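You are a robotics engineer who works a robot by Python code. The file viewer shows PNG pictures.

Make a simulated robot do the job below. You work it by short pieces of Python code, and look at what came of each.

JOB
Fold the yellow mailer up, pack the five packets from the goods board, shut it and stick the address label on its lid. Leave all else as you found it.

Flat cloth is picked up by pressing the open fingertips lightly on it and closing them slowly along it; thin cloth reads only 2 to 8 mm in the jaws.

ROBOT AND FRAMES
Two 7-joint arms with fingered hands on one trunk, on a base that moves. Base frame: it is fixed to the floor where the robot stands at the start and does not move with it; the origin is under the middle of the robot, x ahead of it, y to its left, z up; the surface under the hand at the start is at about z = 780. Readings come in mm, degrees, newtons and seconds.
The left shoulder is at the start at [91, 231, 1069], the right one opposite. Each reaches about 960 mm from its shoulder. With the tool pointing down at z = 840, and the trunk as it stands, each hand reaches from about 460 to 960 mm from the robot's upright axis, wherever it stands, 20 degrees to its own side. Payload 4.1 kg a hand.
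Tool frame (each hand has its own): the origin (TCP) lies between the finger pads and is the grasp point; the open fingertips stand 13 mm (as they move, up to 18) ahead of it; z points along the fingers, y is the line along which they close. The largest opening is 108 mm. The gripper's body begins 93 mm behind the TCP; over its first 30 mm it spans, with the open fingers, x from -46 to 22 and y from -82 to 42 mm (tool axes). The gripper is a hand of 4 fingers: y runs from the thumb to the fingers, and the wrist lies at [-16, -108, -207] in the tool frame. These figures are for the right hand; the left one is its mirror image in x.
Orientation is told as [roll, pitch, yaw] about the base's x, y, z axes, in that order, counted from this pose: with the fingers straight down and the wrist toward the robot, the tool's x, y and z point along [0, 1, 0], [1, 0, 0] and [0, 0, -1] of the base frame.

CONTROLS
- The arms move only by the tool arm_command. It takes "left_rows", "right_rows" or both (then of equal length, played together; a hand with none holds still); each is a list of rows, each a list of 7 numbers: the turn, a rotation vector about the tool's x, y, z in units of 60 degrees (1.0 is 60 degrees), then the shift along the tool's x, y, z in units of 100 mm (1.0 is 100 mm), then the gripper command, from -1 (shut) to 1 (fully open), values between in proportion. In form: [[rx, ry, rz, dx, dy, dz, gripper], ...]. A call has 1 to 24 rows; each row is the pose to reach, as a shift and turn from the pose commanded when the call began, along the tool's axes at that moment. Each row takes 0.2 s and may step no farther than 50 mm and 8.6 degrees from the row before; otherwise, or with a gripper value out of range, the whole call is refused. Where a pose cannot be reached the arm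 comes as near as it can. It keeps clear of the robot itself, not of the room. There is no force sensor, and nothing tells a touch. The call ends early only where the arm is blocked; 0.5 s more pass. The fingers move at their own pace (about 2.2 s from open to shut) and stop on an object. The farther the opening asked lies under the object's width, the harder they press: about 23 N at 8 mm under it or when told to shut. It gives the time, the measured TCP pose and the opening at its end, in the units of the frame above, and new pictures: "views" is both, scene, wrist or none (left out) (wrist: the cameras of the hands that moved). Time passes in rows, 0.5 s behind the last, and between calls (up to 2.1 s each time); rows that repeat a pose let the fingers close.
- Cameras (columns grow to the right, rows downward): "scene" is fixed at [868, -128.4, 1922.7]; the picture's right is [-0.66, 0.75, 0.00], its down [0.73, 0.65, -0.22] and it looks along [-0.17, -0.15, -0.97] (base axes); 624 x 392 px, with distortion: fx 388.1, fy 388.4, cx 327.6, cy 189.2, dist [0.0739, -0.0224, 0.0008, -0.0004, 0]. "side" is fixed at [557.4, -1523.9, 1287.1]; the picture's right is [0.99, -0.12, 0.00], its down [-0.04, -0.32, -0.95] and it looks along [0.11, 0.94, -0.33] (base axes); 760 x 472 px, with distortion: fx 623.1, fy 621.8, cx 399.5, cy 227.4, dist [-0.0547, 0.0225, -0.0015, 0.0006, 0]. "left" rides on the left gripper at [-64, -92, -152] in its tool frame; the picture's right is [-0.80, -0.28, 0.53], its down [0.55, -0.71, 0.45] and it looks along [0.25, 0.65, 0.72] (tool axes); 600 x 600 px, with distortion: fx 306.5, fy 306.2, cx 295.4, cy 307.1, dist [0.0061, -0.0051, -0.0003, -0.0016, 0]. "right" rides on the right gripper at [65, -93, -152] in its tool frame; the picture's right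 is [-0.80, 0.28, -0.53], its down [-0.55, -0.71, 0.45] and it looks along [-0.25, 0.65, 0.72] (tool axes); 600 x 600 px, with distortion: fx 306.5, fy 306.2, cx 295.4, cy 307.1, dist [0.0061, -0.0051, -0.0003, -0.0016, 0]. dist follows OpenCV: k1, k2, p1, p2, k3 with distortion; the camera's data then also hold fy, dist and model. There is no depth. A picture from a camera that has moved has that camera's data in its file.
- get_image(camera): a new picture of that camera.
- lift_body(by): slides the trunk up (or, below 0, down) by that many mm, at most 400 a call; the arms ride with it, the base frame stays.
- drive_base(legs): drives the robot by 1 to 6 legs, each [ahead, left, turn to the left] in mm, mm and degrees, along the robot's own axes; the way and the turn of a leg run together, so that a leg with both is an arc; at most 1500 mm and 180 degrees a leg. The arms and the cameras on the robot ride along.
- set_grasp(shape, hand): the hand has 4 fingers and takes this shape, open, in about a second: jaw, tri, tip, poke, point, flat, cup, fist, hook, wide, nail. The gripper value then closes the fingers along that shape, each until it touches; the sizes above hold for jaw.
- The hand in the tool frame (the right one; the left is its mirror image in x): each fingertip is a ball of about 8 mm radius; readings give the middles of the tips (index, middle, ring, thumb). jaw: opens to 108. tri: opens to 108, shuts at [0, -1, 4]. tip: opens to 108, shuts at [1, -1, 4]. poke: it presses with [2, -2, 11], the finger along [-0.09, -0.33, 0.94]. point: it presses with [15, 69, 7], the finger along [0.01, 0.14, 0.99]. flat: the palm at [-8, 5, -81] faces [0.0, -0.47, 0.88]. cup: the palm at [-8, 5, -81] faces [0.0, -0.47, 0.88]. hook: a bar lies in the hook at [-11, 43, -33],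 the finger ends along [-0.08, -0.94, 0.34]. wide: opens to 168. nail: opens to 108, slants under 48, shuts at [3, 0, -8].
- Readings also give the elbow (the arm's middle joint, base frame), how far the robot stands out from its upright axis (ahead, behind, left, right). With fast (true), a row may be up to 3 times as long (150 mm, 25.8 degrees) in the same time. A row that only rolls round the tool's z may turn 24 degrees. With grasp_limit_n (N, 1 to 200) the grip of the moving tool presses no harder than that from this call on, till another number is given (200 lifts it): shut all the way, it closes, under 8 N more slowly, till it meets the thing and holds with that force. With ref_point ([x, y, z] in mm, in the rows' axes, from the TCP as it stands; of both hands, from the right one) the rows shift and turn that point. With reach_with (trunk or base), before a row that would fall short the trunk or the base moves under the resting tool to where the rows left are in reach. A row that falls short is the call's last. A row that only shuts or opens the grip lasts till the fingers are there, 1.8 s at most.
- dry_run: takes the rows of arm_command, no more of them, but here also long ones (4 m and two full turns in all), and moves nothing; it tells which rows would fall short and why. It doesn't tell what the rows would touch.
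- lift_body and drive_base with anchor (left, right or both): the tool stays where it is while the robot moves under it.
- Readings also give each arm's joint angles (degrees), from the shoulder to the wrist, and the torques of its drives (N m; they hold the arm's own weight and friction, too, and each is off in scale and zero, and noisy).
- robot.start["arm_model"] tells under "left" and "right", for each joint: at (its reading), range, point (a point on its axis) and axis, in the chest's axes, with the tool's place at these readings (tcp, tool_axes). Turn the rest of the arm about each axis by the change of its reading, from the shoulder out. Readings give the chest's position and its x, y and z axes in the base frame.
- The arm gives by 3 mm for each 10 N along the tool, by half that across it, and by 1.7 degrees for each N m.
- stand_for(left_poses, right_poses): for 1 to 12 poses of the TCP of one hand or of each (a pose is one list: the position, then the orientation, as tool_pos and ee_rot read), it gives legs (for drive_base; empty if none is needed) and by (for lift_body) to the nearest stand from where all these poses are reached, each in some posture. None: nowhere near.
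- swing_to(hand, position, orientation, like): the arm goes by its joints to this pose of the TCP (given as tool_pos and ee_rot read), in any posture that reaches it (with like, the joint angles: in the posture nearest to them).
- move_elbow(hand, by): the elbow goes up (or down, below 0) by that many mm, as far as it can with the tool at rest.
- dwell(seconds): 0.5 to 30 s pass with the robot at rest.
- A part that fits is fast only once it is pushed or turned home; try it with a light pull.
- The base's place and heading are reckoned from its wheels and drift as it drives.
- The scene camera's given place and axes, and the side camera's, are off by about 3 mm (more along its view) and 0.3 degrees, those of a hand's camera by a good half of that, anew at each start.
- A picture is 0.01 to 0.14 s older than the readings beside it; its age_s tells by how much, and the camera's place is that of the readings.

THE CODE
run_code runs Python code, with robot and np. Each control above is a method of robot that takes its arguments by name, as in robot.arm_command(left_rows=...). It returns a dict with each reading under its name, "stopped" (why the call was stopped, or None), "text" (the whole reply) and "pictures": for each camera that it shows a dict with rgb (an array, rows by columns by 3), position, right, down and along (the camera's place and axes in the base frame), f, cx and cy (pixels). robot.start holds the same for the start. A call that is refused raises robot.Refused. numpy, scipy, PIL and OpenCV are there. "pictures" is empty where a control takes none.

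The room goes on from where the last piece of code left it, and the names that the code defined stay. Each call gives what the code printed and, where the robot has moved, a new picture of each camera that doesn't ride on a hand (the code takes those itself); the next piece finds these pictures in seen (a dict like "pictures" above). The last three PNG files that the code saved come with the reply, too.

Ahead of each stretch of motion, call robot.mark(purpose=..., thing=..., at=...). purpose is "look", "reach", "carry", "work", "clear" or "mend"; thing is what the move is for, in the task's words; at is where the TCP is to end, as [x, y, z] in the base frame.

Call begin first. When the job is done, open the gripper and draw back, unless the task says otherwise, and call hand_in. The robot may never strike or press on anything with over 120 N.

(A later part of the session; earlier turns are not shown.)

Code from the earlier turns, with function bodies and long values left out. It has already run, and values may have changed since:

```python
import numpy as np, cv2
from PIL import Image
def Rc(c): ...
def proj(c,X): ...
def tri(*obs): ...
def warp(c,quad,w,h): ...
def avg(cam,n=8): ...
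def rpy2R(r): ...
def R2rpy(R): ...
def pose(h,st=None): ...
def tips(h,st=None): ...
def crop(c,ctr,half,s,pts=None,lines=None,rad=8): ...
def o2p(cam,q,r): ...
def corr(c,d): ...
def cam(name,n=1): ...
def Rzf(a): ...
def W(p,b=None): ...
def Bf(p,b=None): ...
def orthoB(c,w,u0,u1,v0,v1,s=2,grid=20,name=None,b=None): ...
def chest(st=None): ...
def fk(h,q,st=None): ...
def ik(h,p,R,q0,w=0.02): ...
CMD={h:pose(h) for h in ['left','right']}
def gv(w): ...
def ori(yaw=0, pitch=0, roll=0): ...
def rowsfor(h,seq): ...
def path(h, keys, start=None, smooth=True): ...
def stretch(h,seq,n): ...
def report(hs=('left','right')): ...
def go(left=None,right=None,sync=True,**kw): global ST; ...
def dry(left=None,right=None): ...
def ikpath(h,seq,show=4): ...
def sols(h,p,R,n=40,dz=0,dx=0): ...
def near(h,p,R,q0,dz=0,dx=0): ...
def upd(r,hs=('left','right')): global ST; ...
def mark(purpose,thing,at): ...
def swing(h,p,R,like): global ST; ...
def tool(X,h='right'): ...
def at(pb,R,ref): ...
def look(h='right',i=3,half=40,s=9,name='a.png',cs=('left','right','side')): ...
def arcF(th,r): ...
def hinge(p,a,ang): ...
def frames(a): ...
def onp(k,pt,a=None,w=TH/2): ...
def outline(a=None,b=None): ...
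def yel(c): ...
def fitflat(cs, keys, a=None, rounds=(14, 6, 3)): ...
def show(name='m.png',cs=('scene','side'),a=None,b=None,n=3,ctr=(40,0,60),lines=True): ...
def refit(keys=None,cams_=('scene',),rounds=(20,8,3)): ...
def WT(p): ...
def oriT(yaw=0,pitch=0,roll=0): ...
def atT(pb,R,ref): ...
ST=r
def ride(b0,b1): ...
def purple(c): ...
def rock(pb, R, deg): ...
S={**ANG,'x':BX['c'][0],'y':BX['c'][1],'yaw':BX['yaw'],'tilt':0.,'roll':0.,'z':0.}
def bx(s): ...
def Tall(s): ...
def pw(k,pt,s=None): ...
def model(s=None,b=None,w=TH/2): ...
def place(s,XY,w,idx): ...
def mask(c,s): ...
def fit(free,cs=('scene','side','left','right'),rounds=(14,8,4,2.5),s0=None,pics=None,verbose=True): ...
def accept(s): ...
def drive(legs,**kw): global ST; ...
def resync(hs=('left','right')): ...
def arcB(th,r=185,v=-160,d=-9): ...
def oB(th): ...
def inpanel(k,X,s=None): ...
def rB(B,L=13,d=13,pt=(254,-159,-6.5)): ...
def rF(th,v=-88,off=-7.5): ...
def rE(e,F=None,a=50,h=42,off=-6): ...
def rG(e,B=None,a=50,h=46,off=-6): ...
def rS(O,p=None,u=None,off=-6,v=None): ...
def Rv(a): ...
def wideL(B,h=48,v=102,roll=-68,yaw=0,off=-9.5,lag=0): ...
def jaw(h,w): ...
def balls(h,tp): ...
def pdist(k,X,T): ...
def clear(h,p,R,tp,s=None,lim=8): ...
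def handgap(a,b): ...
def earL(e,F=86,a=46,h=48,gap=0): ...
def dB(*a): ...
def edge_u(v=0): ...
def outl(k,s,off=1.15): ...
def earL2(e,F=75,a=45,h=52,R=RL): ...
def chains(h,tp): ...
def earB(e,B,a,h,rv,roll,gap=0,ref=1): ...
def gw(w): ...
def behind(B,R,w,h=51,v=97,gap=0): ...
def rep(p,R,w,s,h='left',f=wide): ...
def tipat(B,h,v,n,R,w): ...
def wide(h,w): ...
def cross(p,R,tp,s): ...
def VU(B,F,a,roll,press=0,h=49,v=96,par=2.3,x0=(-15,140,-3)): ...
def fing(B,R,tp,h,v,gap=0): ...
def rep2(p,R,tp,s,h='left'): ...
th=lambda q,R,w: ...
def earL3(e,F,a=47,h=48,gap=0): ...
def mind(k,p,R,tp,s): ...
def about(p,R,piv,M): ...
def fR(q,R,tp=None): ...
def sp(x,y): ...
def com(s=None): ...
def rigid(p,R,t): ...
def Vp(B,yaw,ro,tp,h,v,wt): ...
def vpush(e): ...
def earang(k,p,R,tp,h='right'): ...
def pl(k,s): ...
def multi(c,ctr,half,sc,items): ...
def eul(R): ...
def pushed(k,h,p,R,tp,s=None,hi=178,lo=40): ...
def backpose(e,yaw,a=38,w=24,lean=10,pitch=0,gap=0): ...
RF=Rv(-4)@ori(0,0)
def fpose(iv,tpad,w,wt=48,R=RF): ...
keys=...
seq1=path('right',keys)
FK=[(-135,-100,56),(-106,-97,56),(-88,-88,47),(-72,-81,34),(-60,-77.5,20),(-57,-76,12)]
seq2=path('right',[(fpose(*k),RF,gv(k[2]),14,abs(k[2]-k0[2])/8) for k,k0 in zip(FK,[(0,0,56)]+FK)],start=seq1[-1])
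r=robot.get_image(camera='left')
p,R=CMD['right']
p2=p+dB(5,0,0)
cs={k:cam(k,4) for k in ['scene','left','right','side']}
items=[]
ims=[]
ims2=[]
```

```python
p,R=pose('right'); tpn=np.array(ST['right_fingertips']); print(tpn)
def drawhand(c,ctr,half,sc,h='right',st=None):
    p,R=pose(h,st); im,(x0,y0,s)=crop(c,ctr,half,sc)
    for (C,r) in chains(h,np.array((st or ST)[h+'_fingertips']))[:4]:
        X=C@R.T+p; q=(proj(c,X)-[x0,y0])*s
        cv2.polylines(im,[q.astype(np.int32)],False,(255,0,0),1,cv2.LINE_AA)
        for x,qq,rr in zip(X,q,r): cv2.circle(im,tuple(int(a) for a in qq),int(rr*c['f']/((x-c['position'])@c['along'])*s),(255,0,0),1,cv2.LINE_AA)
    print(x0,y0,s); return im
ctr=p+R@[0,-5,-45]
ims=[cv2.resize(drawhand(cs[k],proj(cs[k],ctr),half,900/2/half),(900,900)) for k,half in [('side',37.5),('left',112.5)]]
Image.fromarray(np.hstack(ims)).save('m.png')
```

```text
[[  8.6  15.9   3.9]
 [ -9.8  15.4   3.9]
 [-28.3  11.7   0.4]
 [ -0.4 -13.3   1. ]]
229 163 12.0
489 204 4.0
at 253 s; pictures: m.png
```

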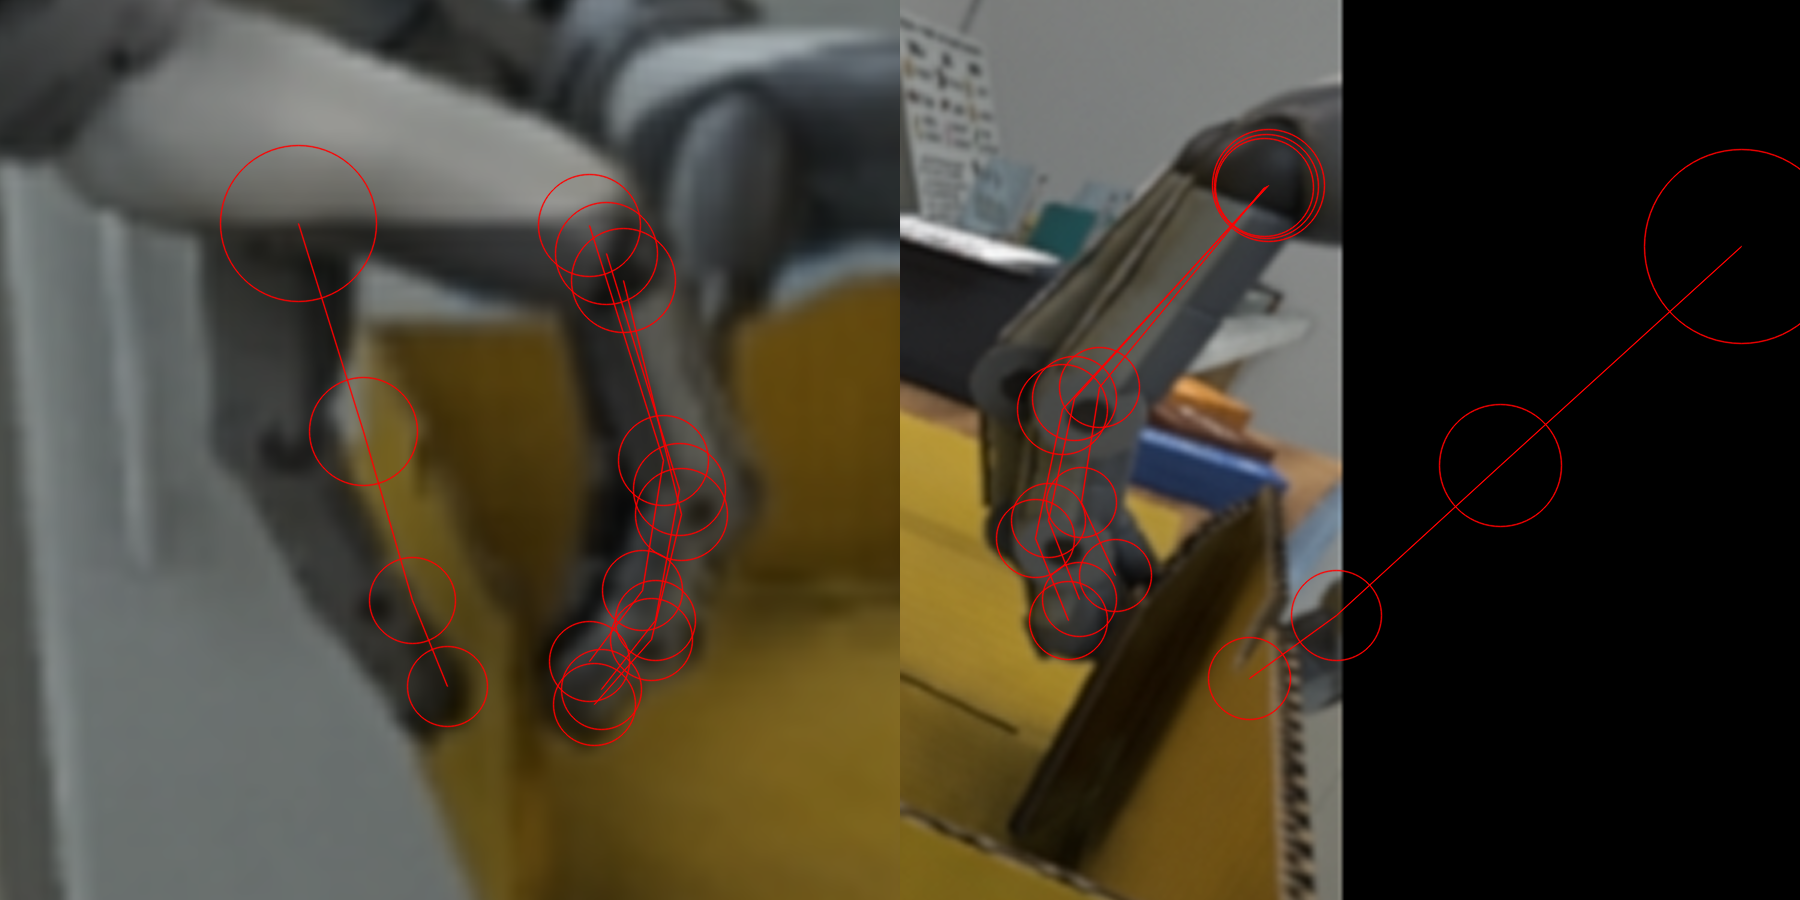

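```python
_chains2=chains
def chains(h,tp):
    out=_chains2(h,tp); tp=np.asarray(tp,float)
    k=np.clip((61+tp[3][1])/48,0,1.1); out[3][0][1,1]-=15*k; out[3][0][2,1]-=6.5*k; out[3]=(out[3][0],[15,12,9,8])
    for i in range(3):
        k=np.clip((62-tp[i][1])/48,0,1.1); out[i][0][1,1]+=6*k; out[i][0][2,1]+=2.5*k; out[i]=(out[i][0],[10,10.5,9,8])
    return out
S['eFR']=86;S['eBR']=90;S['F']=86
def tR(q,R,w,h='right'): return W(q)-R@jaw(h,w)[3]
def side_pt(th,phi,d,off=9.15,sg=-1):
    # centre of a ball touching the outer face of the inner panel, d from its crease
    t=np.radians(th); t1=np.radians(th+phi/2); t2=np.radians(th+phi)
    q=np.array([118,1.15])+77.5*np.array([np.cos(t),np.sin(t)])+7*np.array([np.cos(t1),np.sin(t1)])+d*np.array([np.cos(t2),np.sin(t2)])+off*np.array([np.sin(t2),-np.cos(t2)])
    return sg*q[0],q[1]
def st(th,phi,k='R'): return {'o'+k:th,'s'+k:phi/2,'i'+k:phi/2}
p,R=CMD['right']; RL=ori(60,36)
k1=[(p+dB(0,-4,0),R,gv(20),10,2),(p+dB(2,-50,0),R,gv(26),16),(p+dB(2,-85,8),R,gv(30),22),(tR((-35,-240,70),ori(30,16),30),ori(30,16),gv(30),30),(tR((-8,-300,42),ori(55,32),30),ori(55,32),gv(30),30),(tR((-5,-299,15),RL,30),RL,gv(30),16)]
seq1=path('right',k1)
for p_,R_,g in seq1:
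    t=jaw('right',(g+1)*54); print(Bf(p_).round(0),round((g+1)*54),Bf(R_@t[3]+p_).round(0),[c for c in clear('right',p_,R_,t,lim=10)])
for v,w in [(-290,15),(-280,15),(-272,15),(-268,14)]:
    p_=tR((-5,v,w),RL,30); print(v,w,clear('right',p_,RL,jaw('right',30),lim=10),'wrist',Bf(p_+RL@[-16,-108,-207]).round(0),'cam',Bf(p_+RL@[65,-93,-152]).round(0))
_=ikpath('right',seq1,4)
```

```text
[-65. -67.  52.] 11 [-78. -67.  48.] ['F:thumb3.0 -8']
[-65. -69.  52.] 19 [-83. -69.  48.] ['F:thumb3.0 -4', 'eFR:ring1.5 9']
[-64. -83.  52.] 22 [-83. -84.  48.] ['F:thumb3.0 -3', 'eFR:ring1.7 -5']
[-63. -98.  52.] 24 [-84. -99.  48.] ['F:thumb3.0 -3', 'eFR:middle1.7 -1']
[ -63. -114.   52.] 26 [ -84. -115.   48.] ['F:thumb3.0 -3', 'eFR:middle1.7 -5']
[ -63. -134.   56.] 28 [ -85. -135.   52.] ['eFR:index1.8 -5']
[ -61. -154.   61.] 30 [ -84. -155.   56.] []
[ -50. -171.   65.] 30 [ -73. -175.   59.] []
[ -40. -189.   69.] 30 [ -62. -196.   63.] []
[ -30. -206.   74.] 30 [ -50. -215.   66.] []
[ -19. -224.   78.] 30 [ -38. -235.   69.] []
[ -13. -238.   75.] 30 [ -30. -252.   65.] []
[  -9. -252.   69.] 30 [ -24. -266.   58.] []
[  -4. -266.   64.] 30 [ -17. -281.   51.] []
[   0. -280.   58.] 30 [ -10. -296.   44.] []
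[   2. -284.   46.] 30 [  -7. -300.   31.] []
[   3. -283.   31.] 30 [  -5. -299.   15.] ['iR:middle3.0 3', 'table:thumb3.0 7']
-290 15 ['iR:middle3.0 4', 'table:thumb3.0 7'] wrist [ -88. -463.  135.] cam [-136. -384.   99.]
-280 15 ['iR:thumb2.7 5', 'table:thumb3.0 7'] wrist [ -88. -453.  135.] cam [-136. -374.   99.]
-272 15 ['iR:thumb2.3 -0', 'table:thumb3.0 7'] wrist [ -88. -445.  135.] cam [-136. -366.   99.]
-268 14 ['iR:thumb2.0 -2', 'table:thumb3.0 6'] wrist [ -88. -441.  134.] cam [-136. -362.   98.]
0 [ 27.  28. -45. 124.  10. -90.  49.] err 0.0 elbow [ 139. -381.  877.]
4 [ 25.  33. -40. 125.  15. -86.  46.] err 0.0 elbow [ 126. -414.  887.]
8 [ 22.  45. -31. 122.  34. -65.  27.] err 0.0 elbow [ 103. -486.  930.]
12 [ 24.  53. -22. 104.  85. -46. -28.] err 0.0 elbow [ 102. -524.  975.]
16 [ 30.  42. -10.  71. 113. -73. -75.] err 0.0 elbow [ 152. -470.  951.]
at 253 s; pictures: none, as the robot has not moved
```

```python
WO=36
k1=k1[:3]+[(tR((-35,-240,70),ori(30,16),WO),ori(30,16),gv(WO),30),(tR((-8,-298,40),ori(55,32),WO),ori(55,32),gv(WO),30),(tR((-5,-297,17),RL,WO),RL,gv(WO),16),(tR((-5,-286,14.5),RL,WO),RL,gv(WO),10),(tR((-5,-274,15),RL,WO),RL,gv(WO),10)]
k1[0]=(k1[0][0]+dB(-1.5,0,0),)+k1[0][1:]; k1[1]=(k1[1][0]+dB(-2.5,0,0),)+k1[1][1:]; k1[2]=(k1[2][0]+dB(-2.5,0,0),)+k1[2][1:]
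seq1=path('right',k1)
LK=[(18,0,70,60,36),(28,0,67,62,36),(42,0,63,66,36)]
def lk(th,phi,d,yaw,pitch,w=WO,u=-5,step=16):
    R=ori(yaw,pitch); v,ww=side_pt(th,phi,d); return (tR((u,v,ww),R,w),R,gv(w),step)
seq2=path('right',[lk(*k) for k in LK],start=seq1[-1])
for k in LK: 
    p_,R_=lk(*k)[:2]; print(k,Bf(p_).round(0),clear('right',p_,R_,jaw('right',WO),st(*k[:2]),lim=6))
mark('reach','yellow mailer: right side panel',seq1[-1][0])
if go(right=seq1):
    show('a.png',cs=('right','side'),ctr=(0,-150,40))
    mark('work','yellow mailer: right side panel',seq2[-1][0])
    go(right=seq2)
S.update(st(42,0))
show('m.png',cs=('scene','side','left','right'),ctr=(20,-60,60))
```

```text
(18, 0, 70, 60, 36) [   3. -250.   58.] ['iR:thumb2.5 -4']
(28, 0, 67, 62, 36) [   3. -238.   82.] ['iR:thumb2.3 -3']
(42, 0, 63, 66, 36) [   2. -215.  111.] ['iR:thumb2.3 -0']
left box [ 47.4 118.2  35. ] err [1.3 2.9 3.9] rot err [-0.3  0.4  0.1] w 88.1 q [25.0, 47.3, -43.4, 104.5, 79.7, -13.5, 21.5]
right box [   1.4 -256.8   31.5] err [-2.  -0.9 -1. ] rot err [-0.1  0.3  0.1] w 36.3 q [29.6, 46.5, -18.3, 77.4, 119.1, -64.0, -73.9]
left box [ 47.4 118.1  35. ] err [1.3 2.8 3.9] rot err [-0.1  0.4  0.2] w 88.1 q [25.0, 47.3, -43.3, 104.6, 79.4, -13.6, 21.7]
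right box [  -0.5 -214.3  110.5] err [-2.1  0.6 -0.1] rot err [0.  0.  0.2] w 36.0 q [33.7, 49.7, -19.8, 87.2, 120.1, -64.4, -64.6]
at 260 s; pictures: scene, side, a.png, m.png
```

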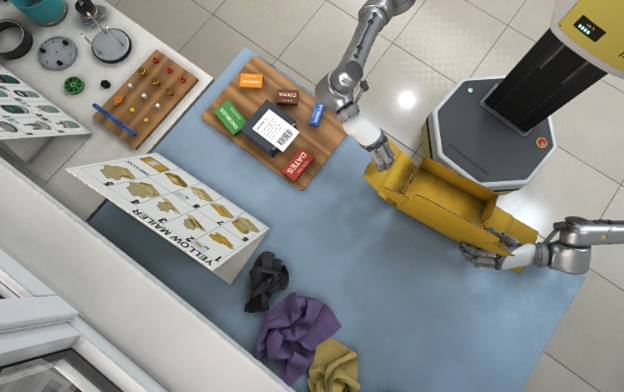

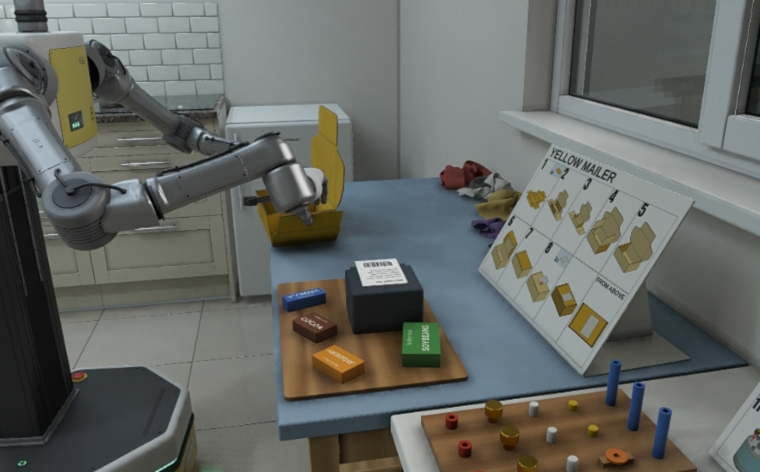

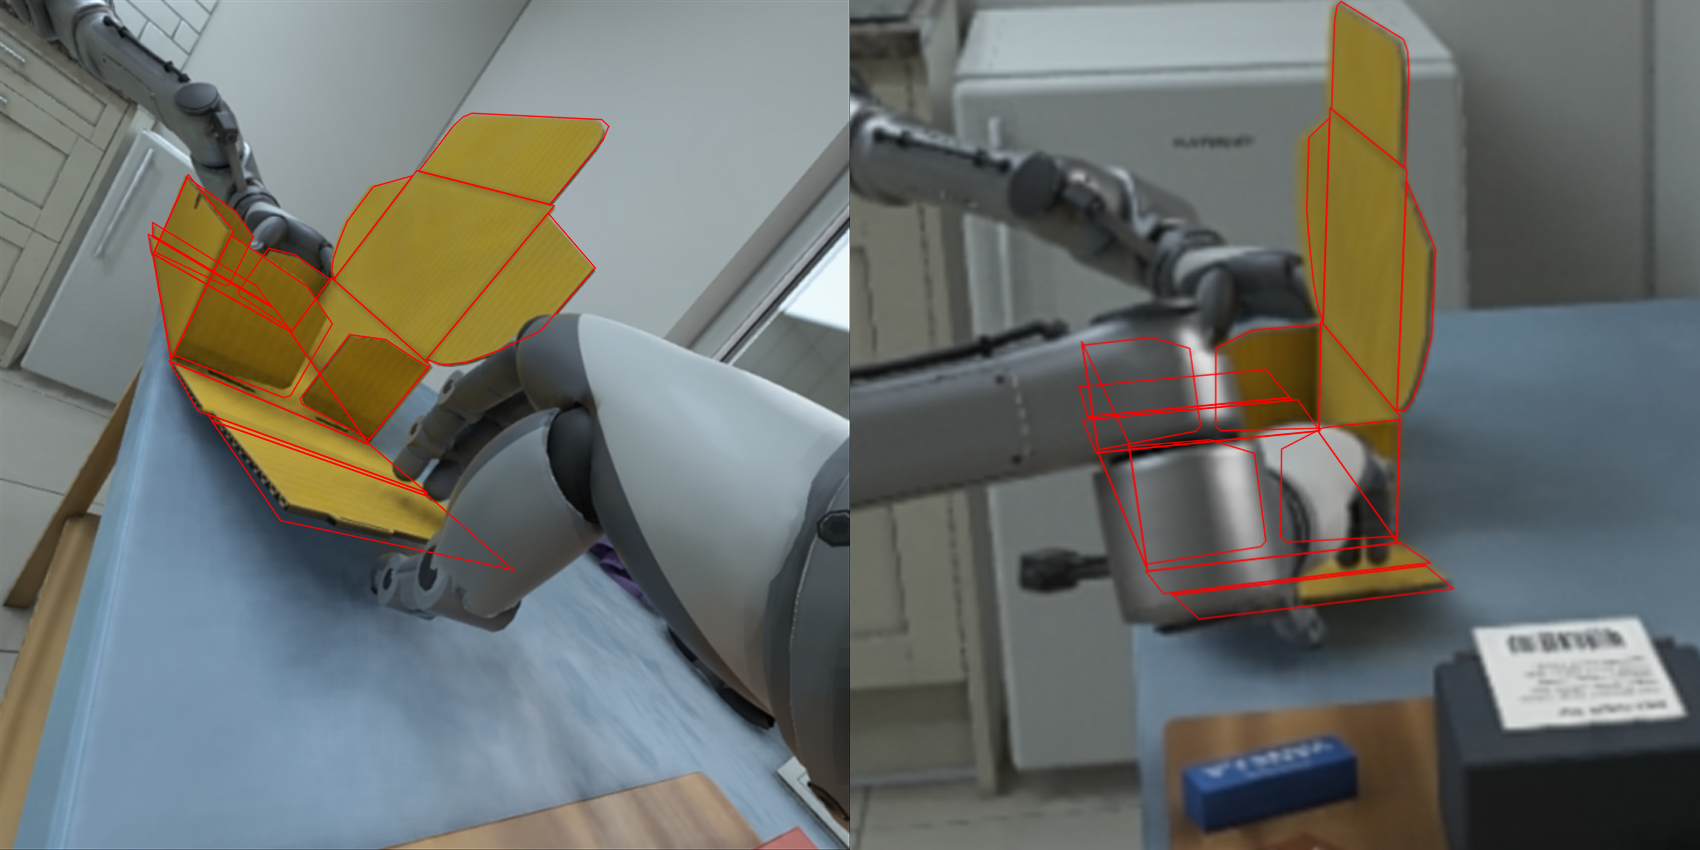

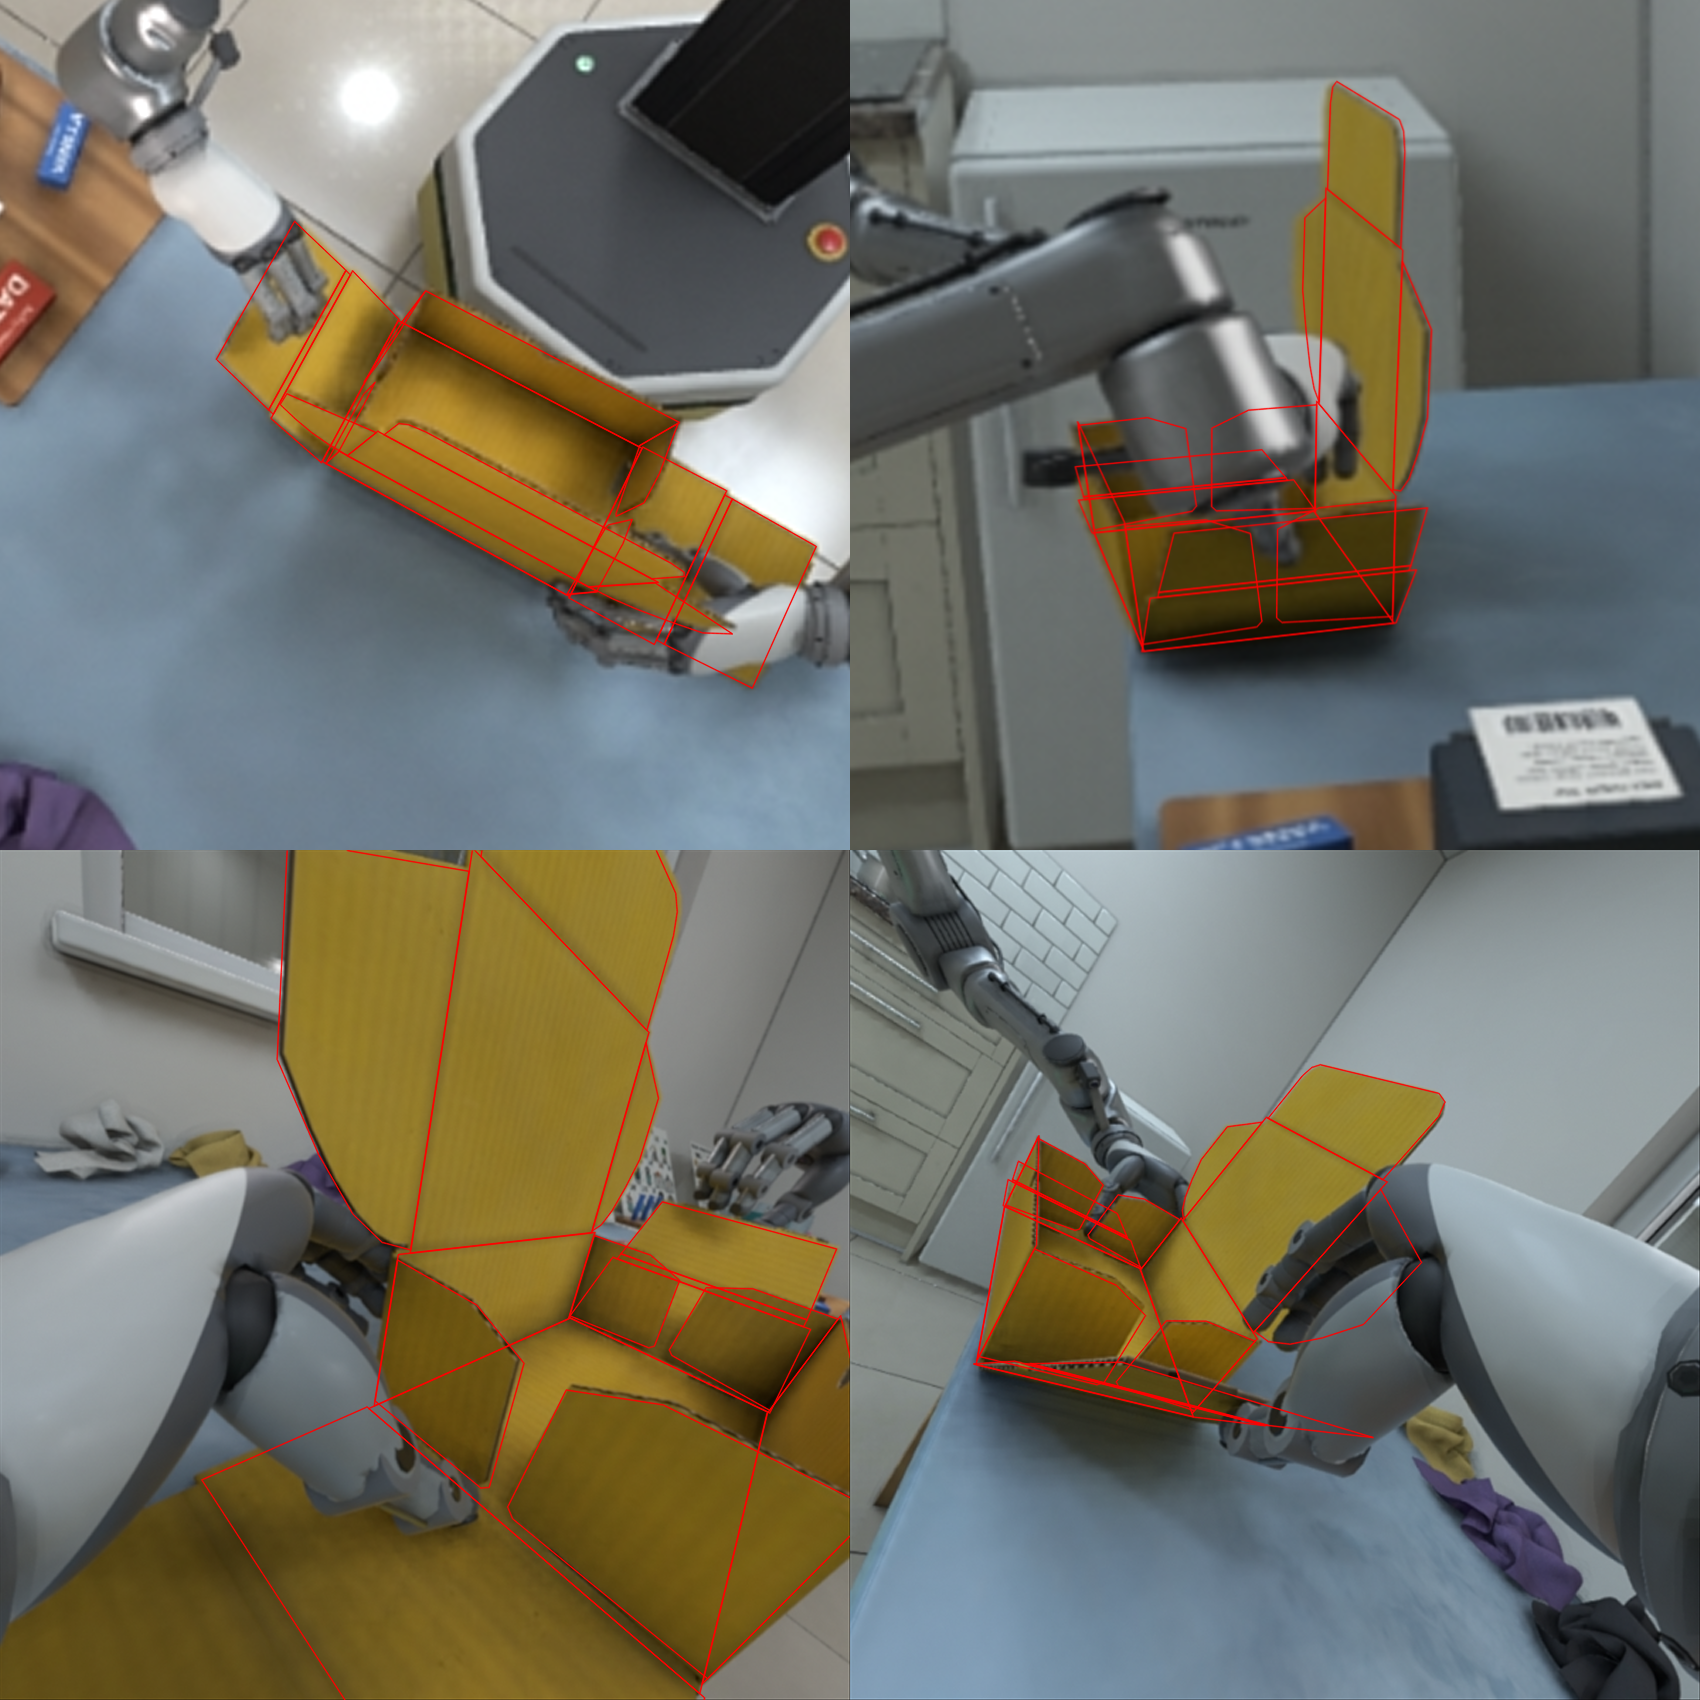

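```python
accept(fit(['x','y','yaw','F','B','L','oR','iR'],rounds=(6,3)))
LK=[(55,0,61,71,36),(68,0,59,76,36),(80,0,58,80,36),(89,2,57,83,36),(90,20,57,85,36),(90,38,57,86,36)]
seq2=path('right',[lk(*k,u=-6) for k in LK])
for k in LK: 
    p_,R_=lk(*k,u=-6)[:2]; print(k,Bf(p_).round(0),clear('right',p_,R_,jaw('right',WO),st(*k[:2]),lim=14))
_=ikpath('right',seq2,4)
mark('work','yellow mailer: right side wall',seq2[-1][0])
go(right=seq2)
S.update(st(90,38))
show('m.png',cs=('scene','side','left','right'),ctr=(20,-60,60))
```

```text
x=482.3(0.2) y=-17.6(0.3) yaw=11.5(0.0) F=83.6(0.3) B=86.4(0.3) L=-0.3(0.4) oR=43.5(0.7) iR=-1.0(1.5) n [184, 254, 132, 215] res 0.70
(55, 0, 61, 71, 36) [  -1. -190.  133.] ['iR:thumb3.0 0']
(68, 0, 59, 76, 36) [  -3. -161.  148.] ['iR:thumb3.0 0']
(80, 0, 58, 80, 36) [  -4. -132.  157.] ['iR:thumb3.0 -0']
(89, 2, 57, 83, 36) [  -5. -108.  160.] ['iR:thumb3.0 0']
(90, 20, 57, 85, 36) [ -6. -86. 160.] ['iR:thumb3.0 -0']
(90, 38, 57, 86, 36) [ -6. -68. 153.] ['iR:thumb3.0 -0']
0 [ 35.  49. -20.  86. 121. -66. -65.] err 0.0 elbow [ 167. -496.  994.]
4 [ 40.  47. -22.  88. 122. -71. -63.] err 0.0 elbow [ 194. -478. 1003.]
8 [ 44.  43. -26.  89. 122. -72. -62.] err 0.0 elbow [ 219. -452. 1003.]
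10 [ 45.  40. -27.  89. 120. -72. -62.] err 0.0 elbow [ 226. -437.  997.]
left box [ 47.4 118.4  35.1] err [2.  2.9 4. ] rot err [-0.2  0.5  0.1] w 88.1 q [25.0, 47.3, -43.3, 104.6, 79.5, -13.6, 21.7]
right box [ -8.3 -70.1 154.2] err [-2.  -2.3  0.9] rot err [-0.2  0.1  0.2] w 35.9 q [44.3, 40.6, -26.8, 90.3, 120.0, -71.9, -60.7]
at 263 s; pictures: scene, side, m.png
```

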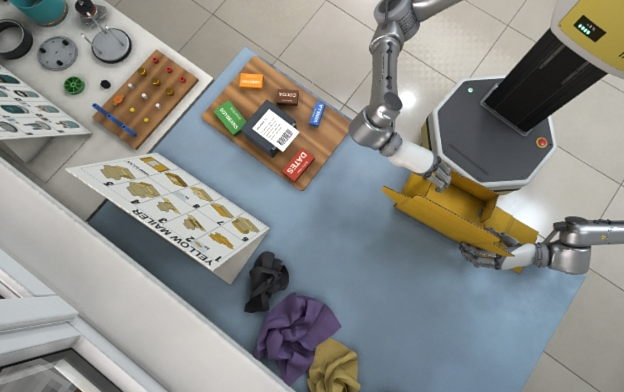

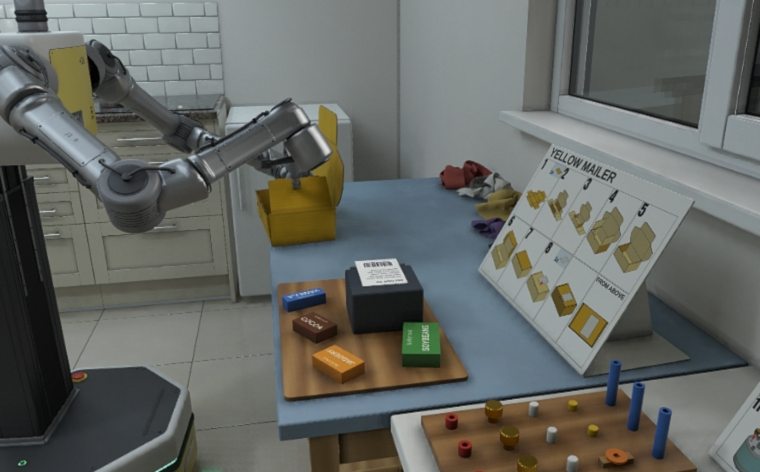

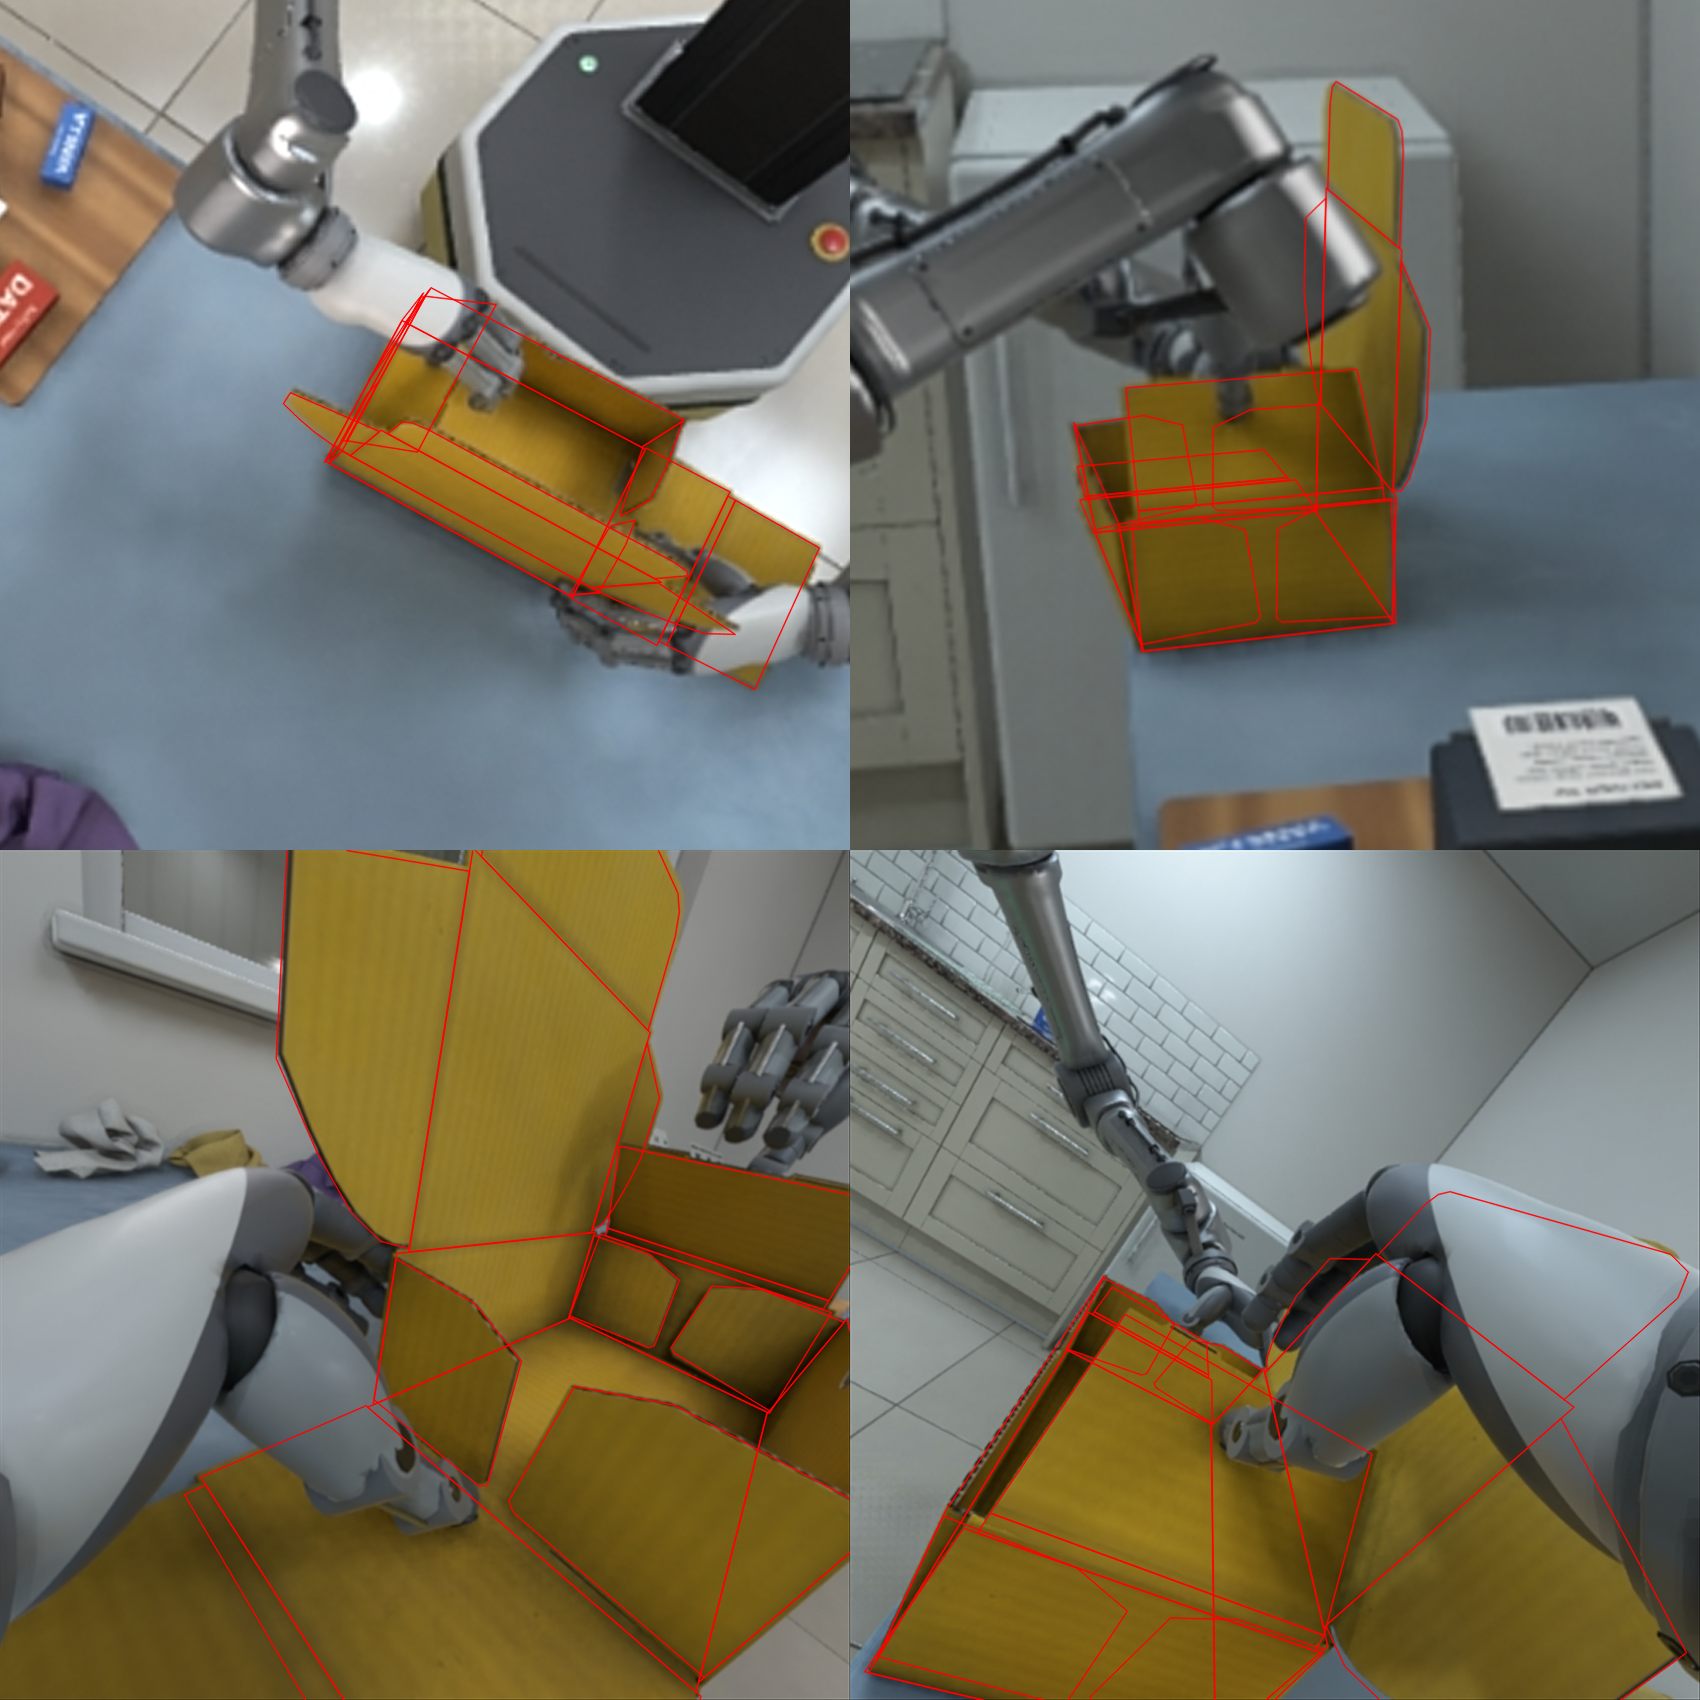

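```python
LK=[(90,56,57,86,36),(90,74,57,86,36)]
seqa=path('right',[lk(*k,u=-6) for k in LK])
def tk(v,w,pitch,op,yaw=86,u=-6,step=24): R=ori(yaw,pitch); return (tR((u,v,w),R,op),R,gv(op),step)
kb=[tk(-85,130,37,40),tk(-120,136,38,48),tk(-160,132,40,56),tk(-200,122,42,60,84),tk(-240,114,44,60,82),tk(-272,100,44,60,82)]
seqb=path('right',kb,start=seqa[-1])
for p_,R_,g in seqb:
    t=jaw('right',(g+1)*54); print(Bf(p_).round(0),round((g+1)*54),Bf(t[[1,3]]@R_.T+p_).round(0).tolist(),[clear('right',p_,R_,t,st(*a),lim=8) for a in [(45,37),(55,45)]],Bf(p_+R_@[-16,-108,-207]).round(0))
_=ikpath('right',seqa+seqb,4)
mark('work','yellow mailer: right inner panel',seqa[-1][0])
go(right=seqa+seqb)
S.update(st(48,38))
show('m.png',cs=('scene','side','left','right'),ctr=(20,-60,60))
```

```text
[ -6. -57. 142.] 39 [[5.0, -33.0, 155.0], [-6.0, -78.0, 123.0]] [[], []] [  -5. -268.  243.]
[ -7. -75. 152.] 43 [[5.0, -50.0, 167.0], [-6.0, -98.0, 132.0]] [[], []] [  -5. -288.  251.]
[ -7. -97. 158.] 48 [[5.0, -70.0, 174.0], [-6.0, -121.0, 136.0]] [[], ['iR:thumb1.7 2']] [  -6. -310.  254.]
[  -7. -119.  157.] 53 [[5.0, -90.0, 176.0], [-6.0, -144.0, 134.0]] [[], ['iR:thumb2.5 -9']] [  -6. -334.  249.]
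[  -7. -140.  155.] 57 [[5.0, -111.0, 176.0], [-6.0, -167.0, 130.0]] [['iR:thumb2.0 -3'], ['iR:thumb3.0 4']] [  -8. -357.  243.]
[  -7. -162.  151.] 59 [[6.0, -132.0, 173.0], [-6.0, -189.0, 125.0]] [['iR:thumb3.0 -5'], []] [ -12. -380.  235.]
[  -6. -183.  147.] 60 [[7.0, -154.0, 170.0], [-6.0, -210.0, 120.0]] [[], []] [ -15. -403.  227.]
[  -6. -205.  143.] 60 [[8.0, -176.0, 167.0], [-6.0, -231.0, 116.0]] [[], []] [ -19. -426.  219.]
[  -6. -226.  137.] 60 [[8.0, -197.0, 160.0], [-6.0, -252.0, 109.0]] [[], []] [ -21. -447.  211.]
[  -6. -246.  128.] 60 [[8.0, -218.0, 151.0], [-6.0, -272.0, 100.0]] [[], []] [ -21. -467.  202.]
0 [ 44.  39. -28.  89. 119. -71. -61.] err 0.0 elbow [ 225. -431.  991.]
4 [ 44.  40. -26.  88. 121. -73. -63.] err 0.0 elbow [ 222. -437.  993.]
8 [ 42.  43. -20.  77. 128. -82. -71.] err 0.0 elbow [ 211. -457. 1000.]
12 [ 44.  44. -16.  60. 130. -93. -80.] err 0.0 elbow [ 215. -461. 1010.]
left box [ 47.4 118.3  35.2] err [1.9 2.8 4.1] rot err [-0.2  0.5 -0.1] w 88.1 q [25.1, 47.3, -43.4, 104.6, 79.7, -13.5, 21.5]
right box [  -7.3 -245.7  127.8] err [-1.4  0.2 -0.1] rot err [0.1 0.1 0.1] w 59.0 q [42.7, 44.1, -15.4, 62.2, 129.6, -92.3, -79.6]
at 266 s; pictures: scene, side, m.png
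```

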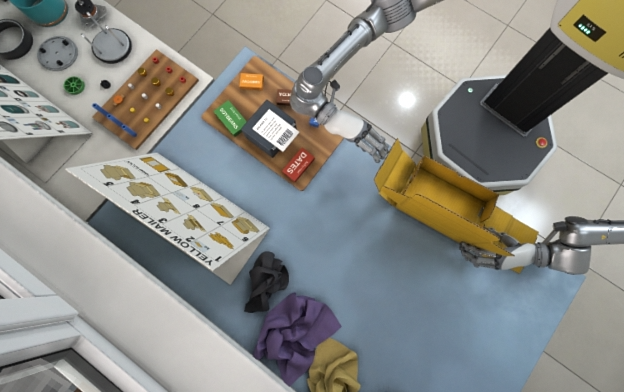

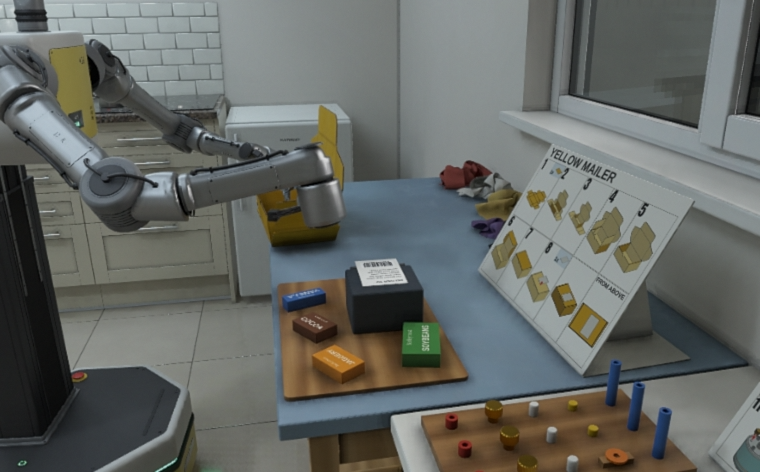

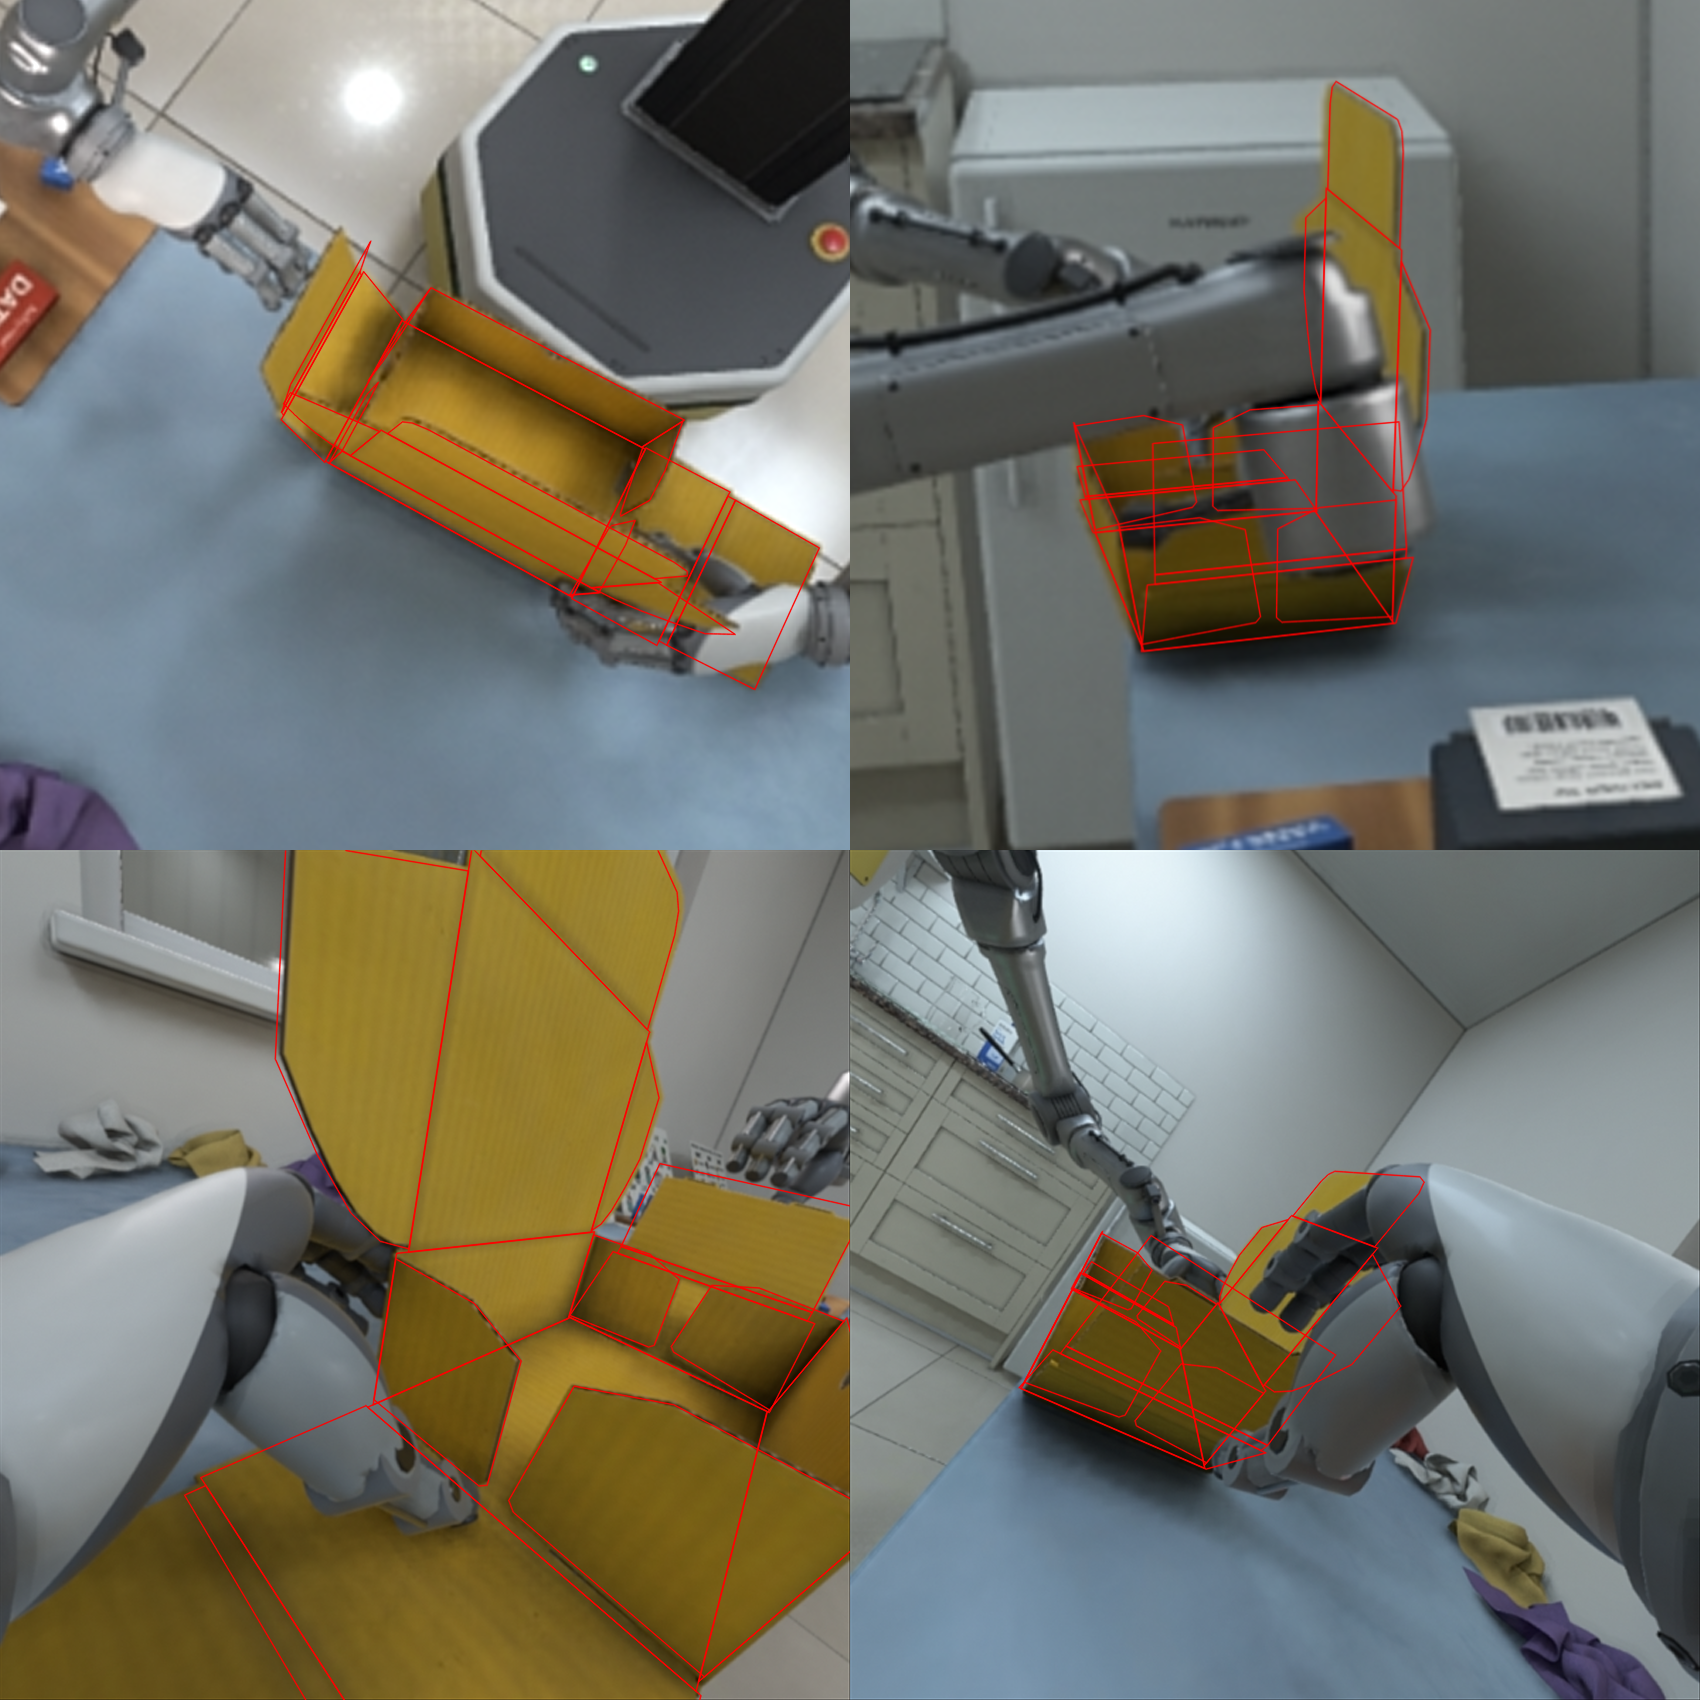

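```python
S.update(st(45,20)); accept(fit(['x','y','yaw','F','B','L','oR','sR','iR'],rounds=(8,4,2.5)))
def fk_(th,phi,d,pitch,op,yaw=86,u=2,step=18,gap=0,w=None):
    # middle fingertip at the inner panel's outer face; moved off it until no part of the hand penetrates
    R=ori(yaw,pitch); t=jaw('right',op); P,Rr,N=balls('right',t); T=Tall({**S,**st(th,phi)})
    for off in np.arange(40,5,-0.5):
        v,ww=side_pt(th,phi,d,off); p=fR((u,v,ww),R,t); D=pdist('iR',P@R.T+p,T)-Rr
        if D.min()<gap: break
    X=Bf(t@R.T+p); print((th,phi,d,pitch,op),'off',off,N[D.argmin()],'tips',X[[1,3]].round(0).tolist(),[c for c in clear('right',p,R,t,st(th,phi),lim=10) if c[0]!='i'],'wrist',Bf(p+R@[-16,-108,-207]).round(0))
    return (p,R,gv(op),step)
for a in [(45,20,50,48,60),(55,22,47,48,60),(70,24,44,47,60),(85,26,42,46,60),(90,40,41,45,60),(90,60,40,44,60),(90,75,40,44,60),(90,90,40,44,60)]: fk_(*a)
```

```text
x=481.2(0.2) y=-18.7(0.3) yaw=11.3(0.0) F=87.4(0.5) B=85.4(0.3) L=1.2(0.5) oR=45.6(0.8) sR=9.1(6.8) iR=13.5(6.6) n [181, 244, 119, 157] res 0.58
(45, 20, 50, 48, 60) off 14.0 index2.0 tips [[2.0, -211.0, 101.0], [-8.0, -262.0, 46.0]] [] wrist [ -10. -465.  134.]
(55, 22, 47, 48, 60) off 10.5 index2.0 tips [[2.0, -186.0, 114.0], [-8.0, -238.0, 59.0]] [] wrist [ -10. -440.  147.]
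(70, 24, 44, 47, 60) off 10.0 index3.0 tips [[2.0, -152.0, 125.0], [-8.0, -205.0, 71.0]] [] wrist [ -10. -406.  163.]
(85, 26, 42, 46, 60) off 10.0 index3.0 tips [[2.0, -118.0, 128.0], [-9.0, -172.0, 75.0]] [] wrist [ -10. -371.  170.]
(90, 40, 41, 45, 60) off 10.0 index3.0 tips [[2.0, -97.0, 123.0], [-9.0, -151.0, 71.0]] [] wrist [ -10. -349.  169.]
(90, 60, 40, 44, 60) off 9.5 index3.0 tips [[2.0, -85.0, 113.0], [-9.0, -140.0, 61.0]] [] wrist [ -10. -336.  163.]
(90, 75, 40, 44, 60) off 9.5 index3.0 tips [[2.0, -78.0, 104.0], [-9.0, -133.0, 52.0]] ['eFR:thumb3.0 4', 'oR:thumb3.0 6'] wrist [ -10. -329.  154.]
(90, 90, 40, 44, 60) off 9.0 index3.0 tips [[2.0, -73.0, 93.0], [-9.0, -128.0, 41.0]] ['eFR:thumb3.0 0', 'oR:thumb3.0 1'] wrist [ -10. -324.  143.]
at 266 s; pictures: none, as the robot has not moved
```

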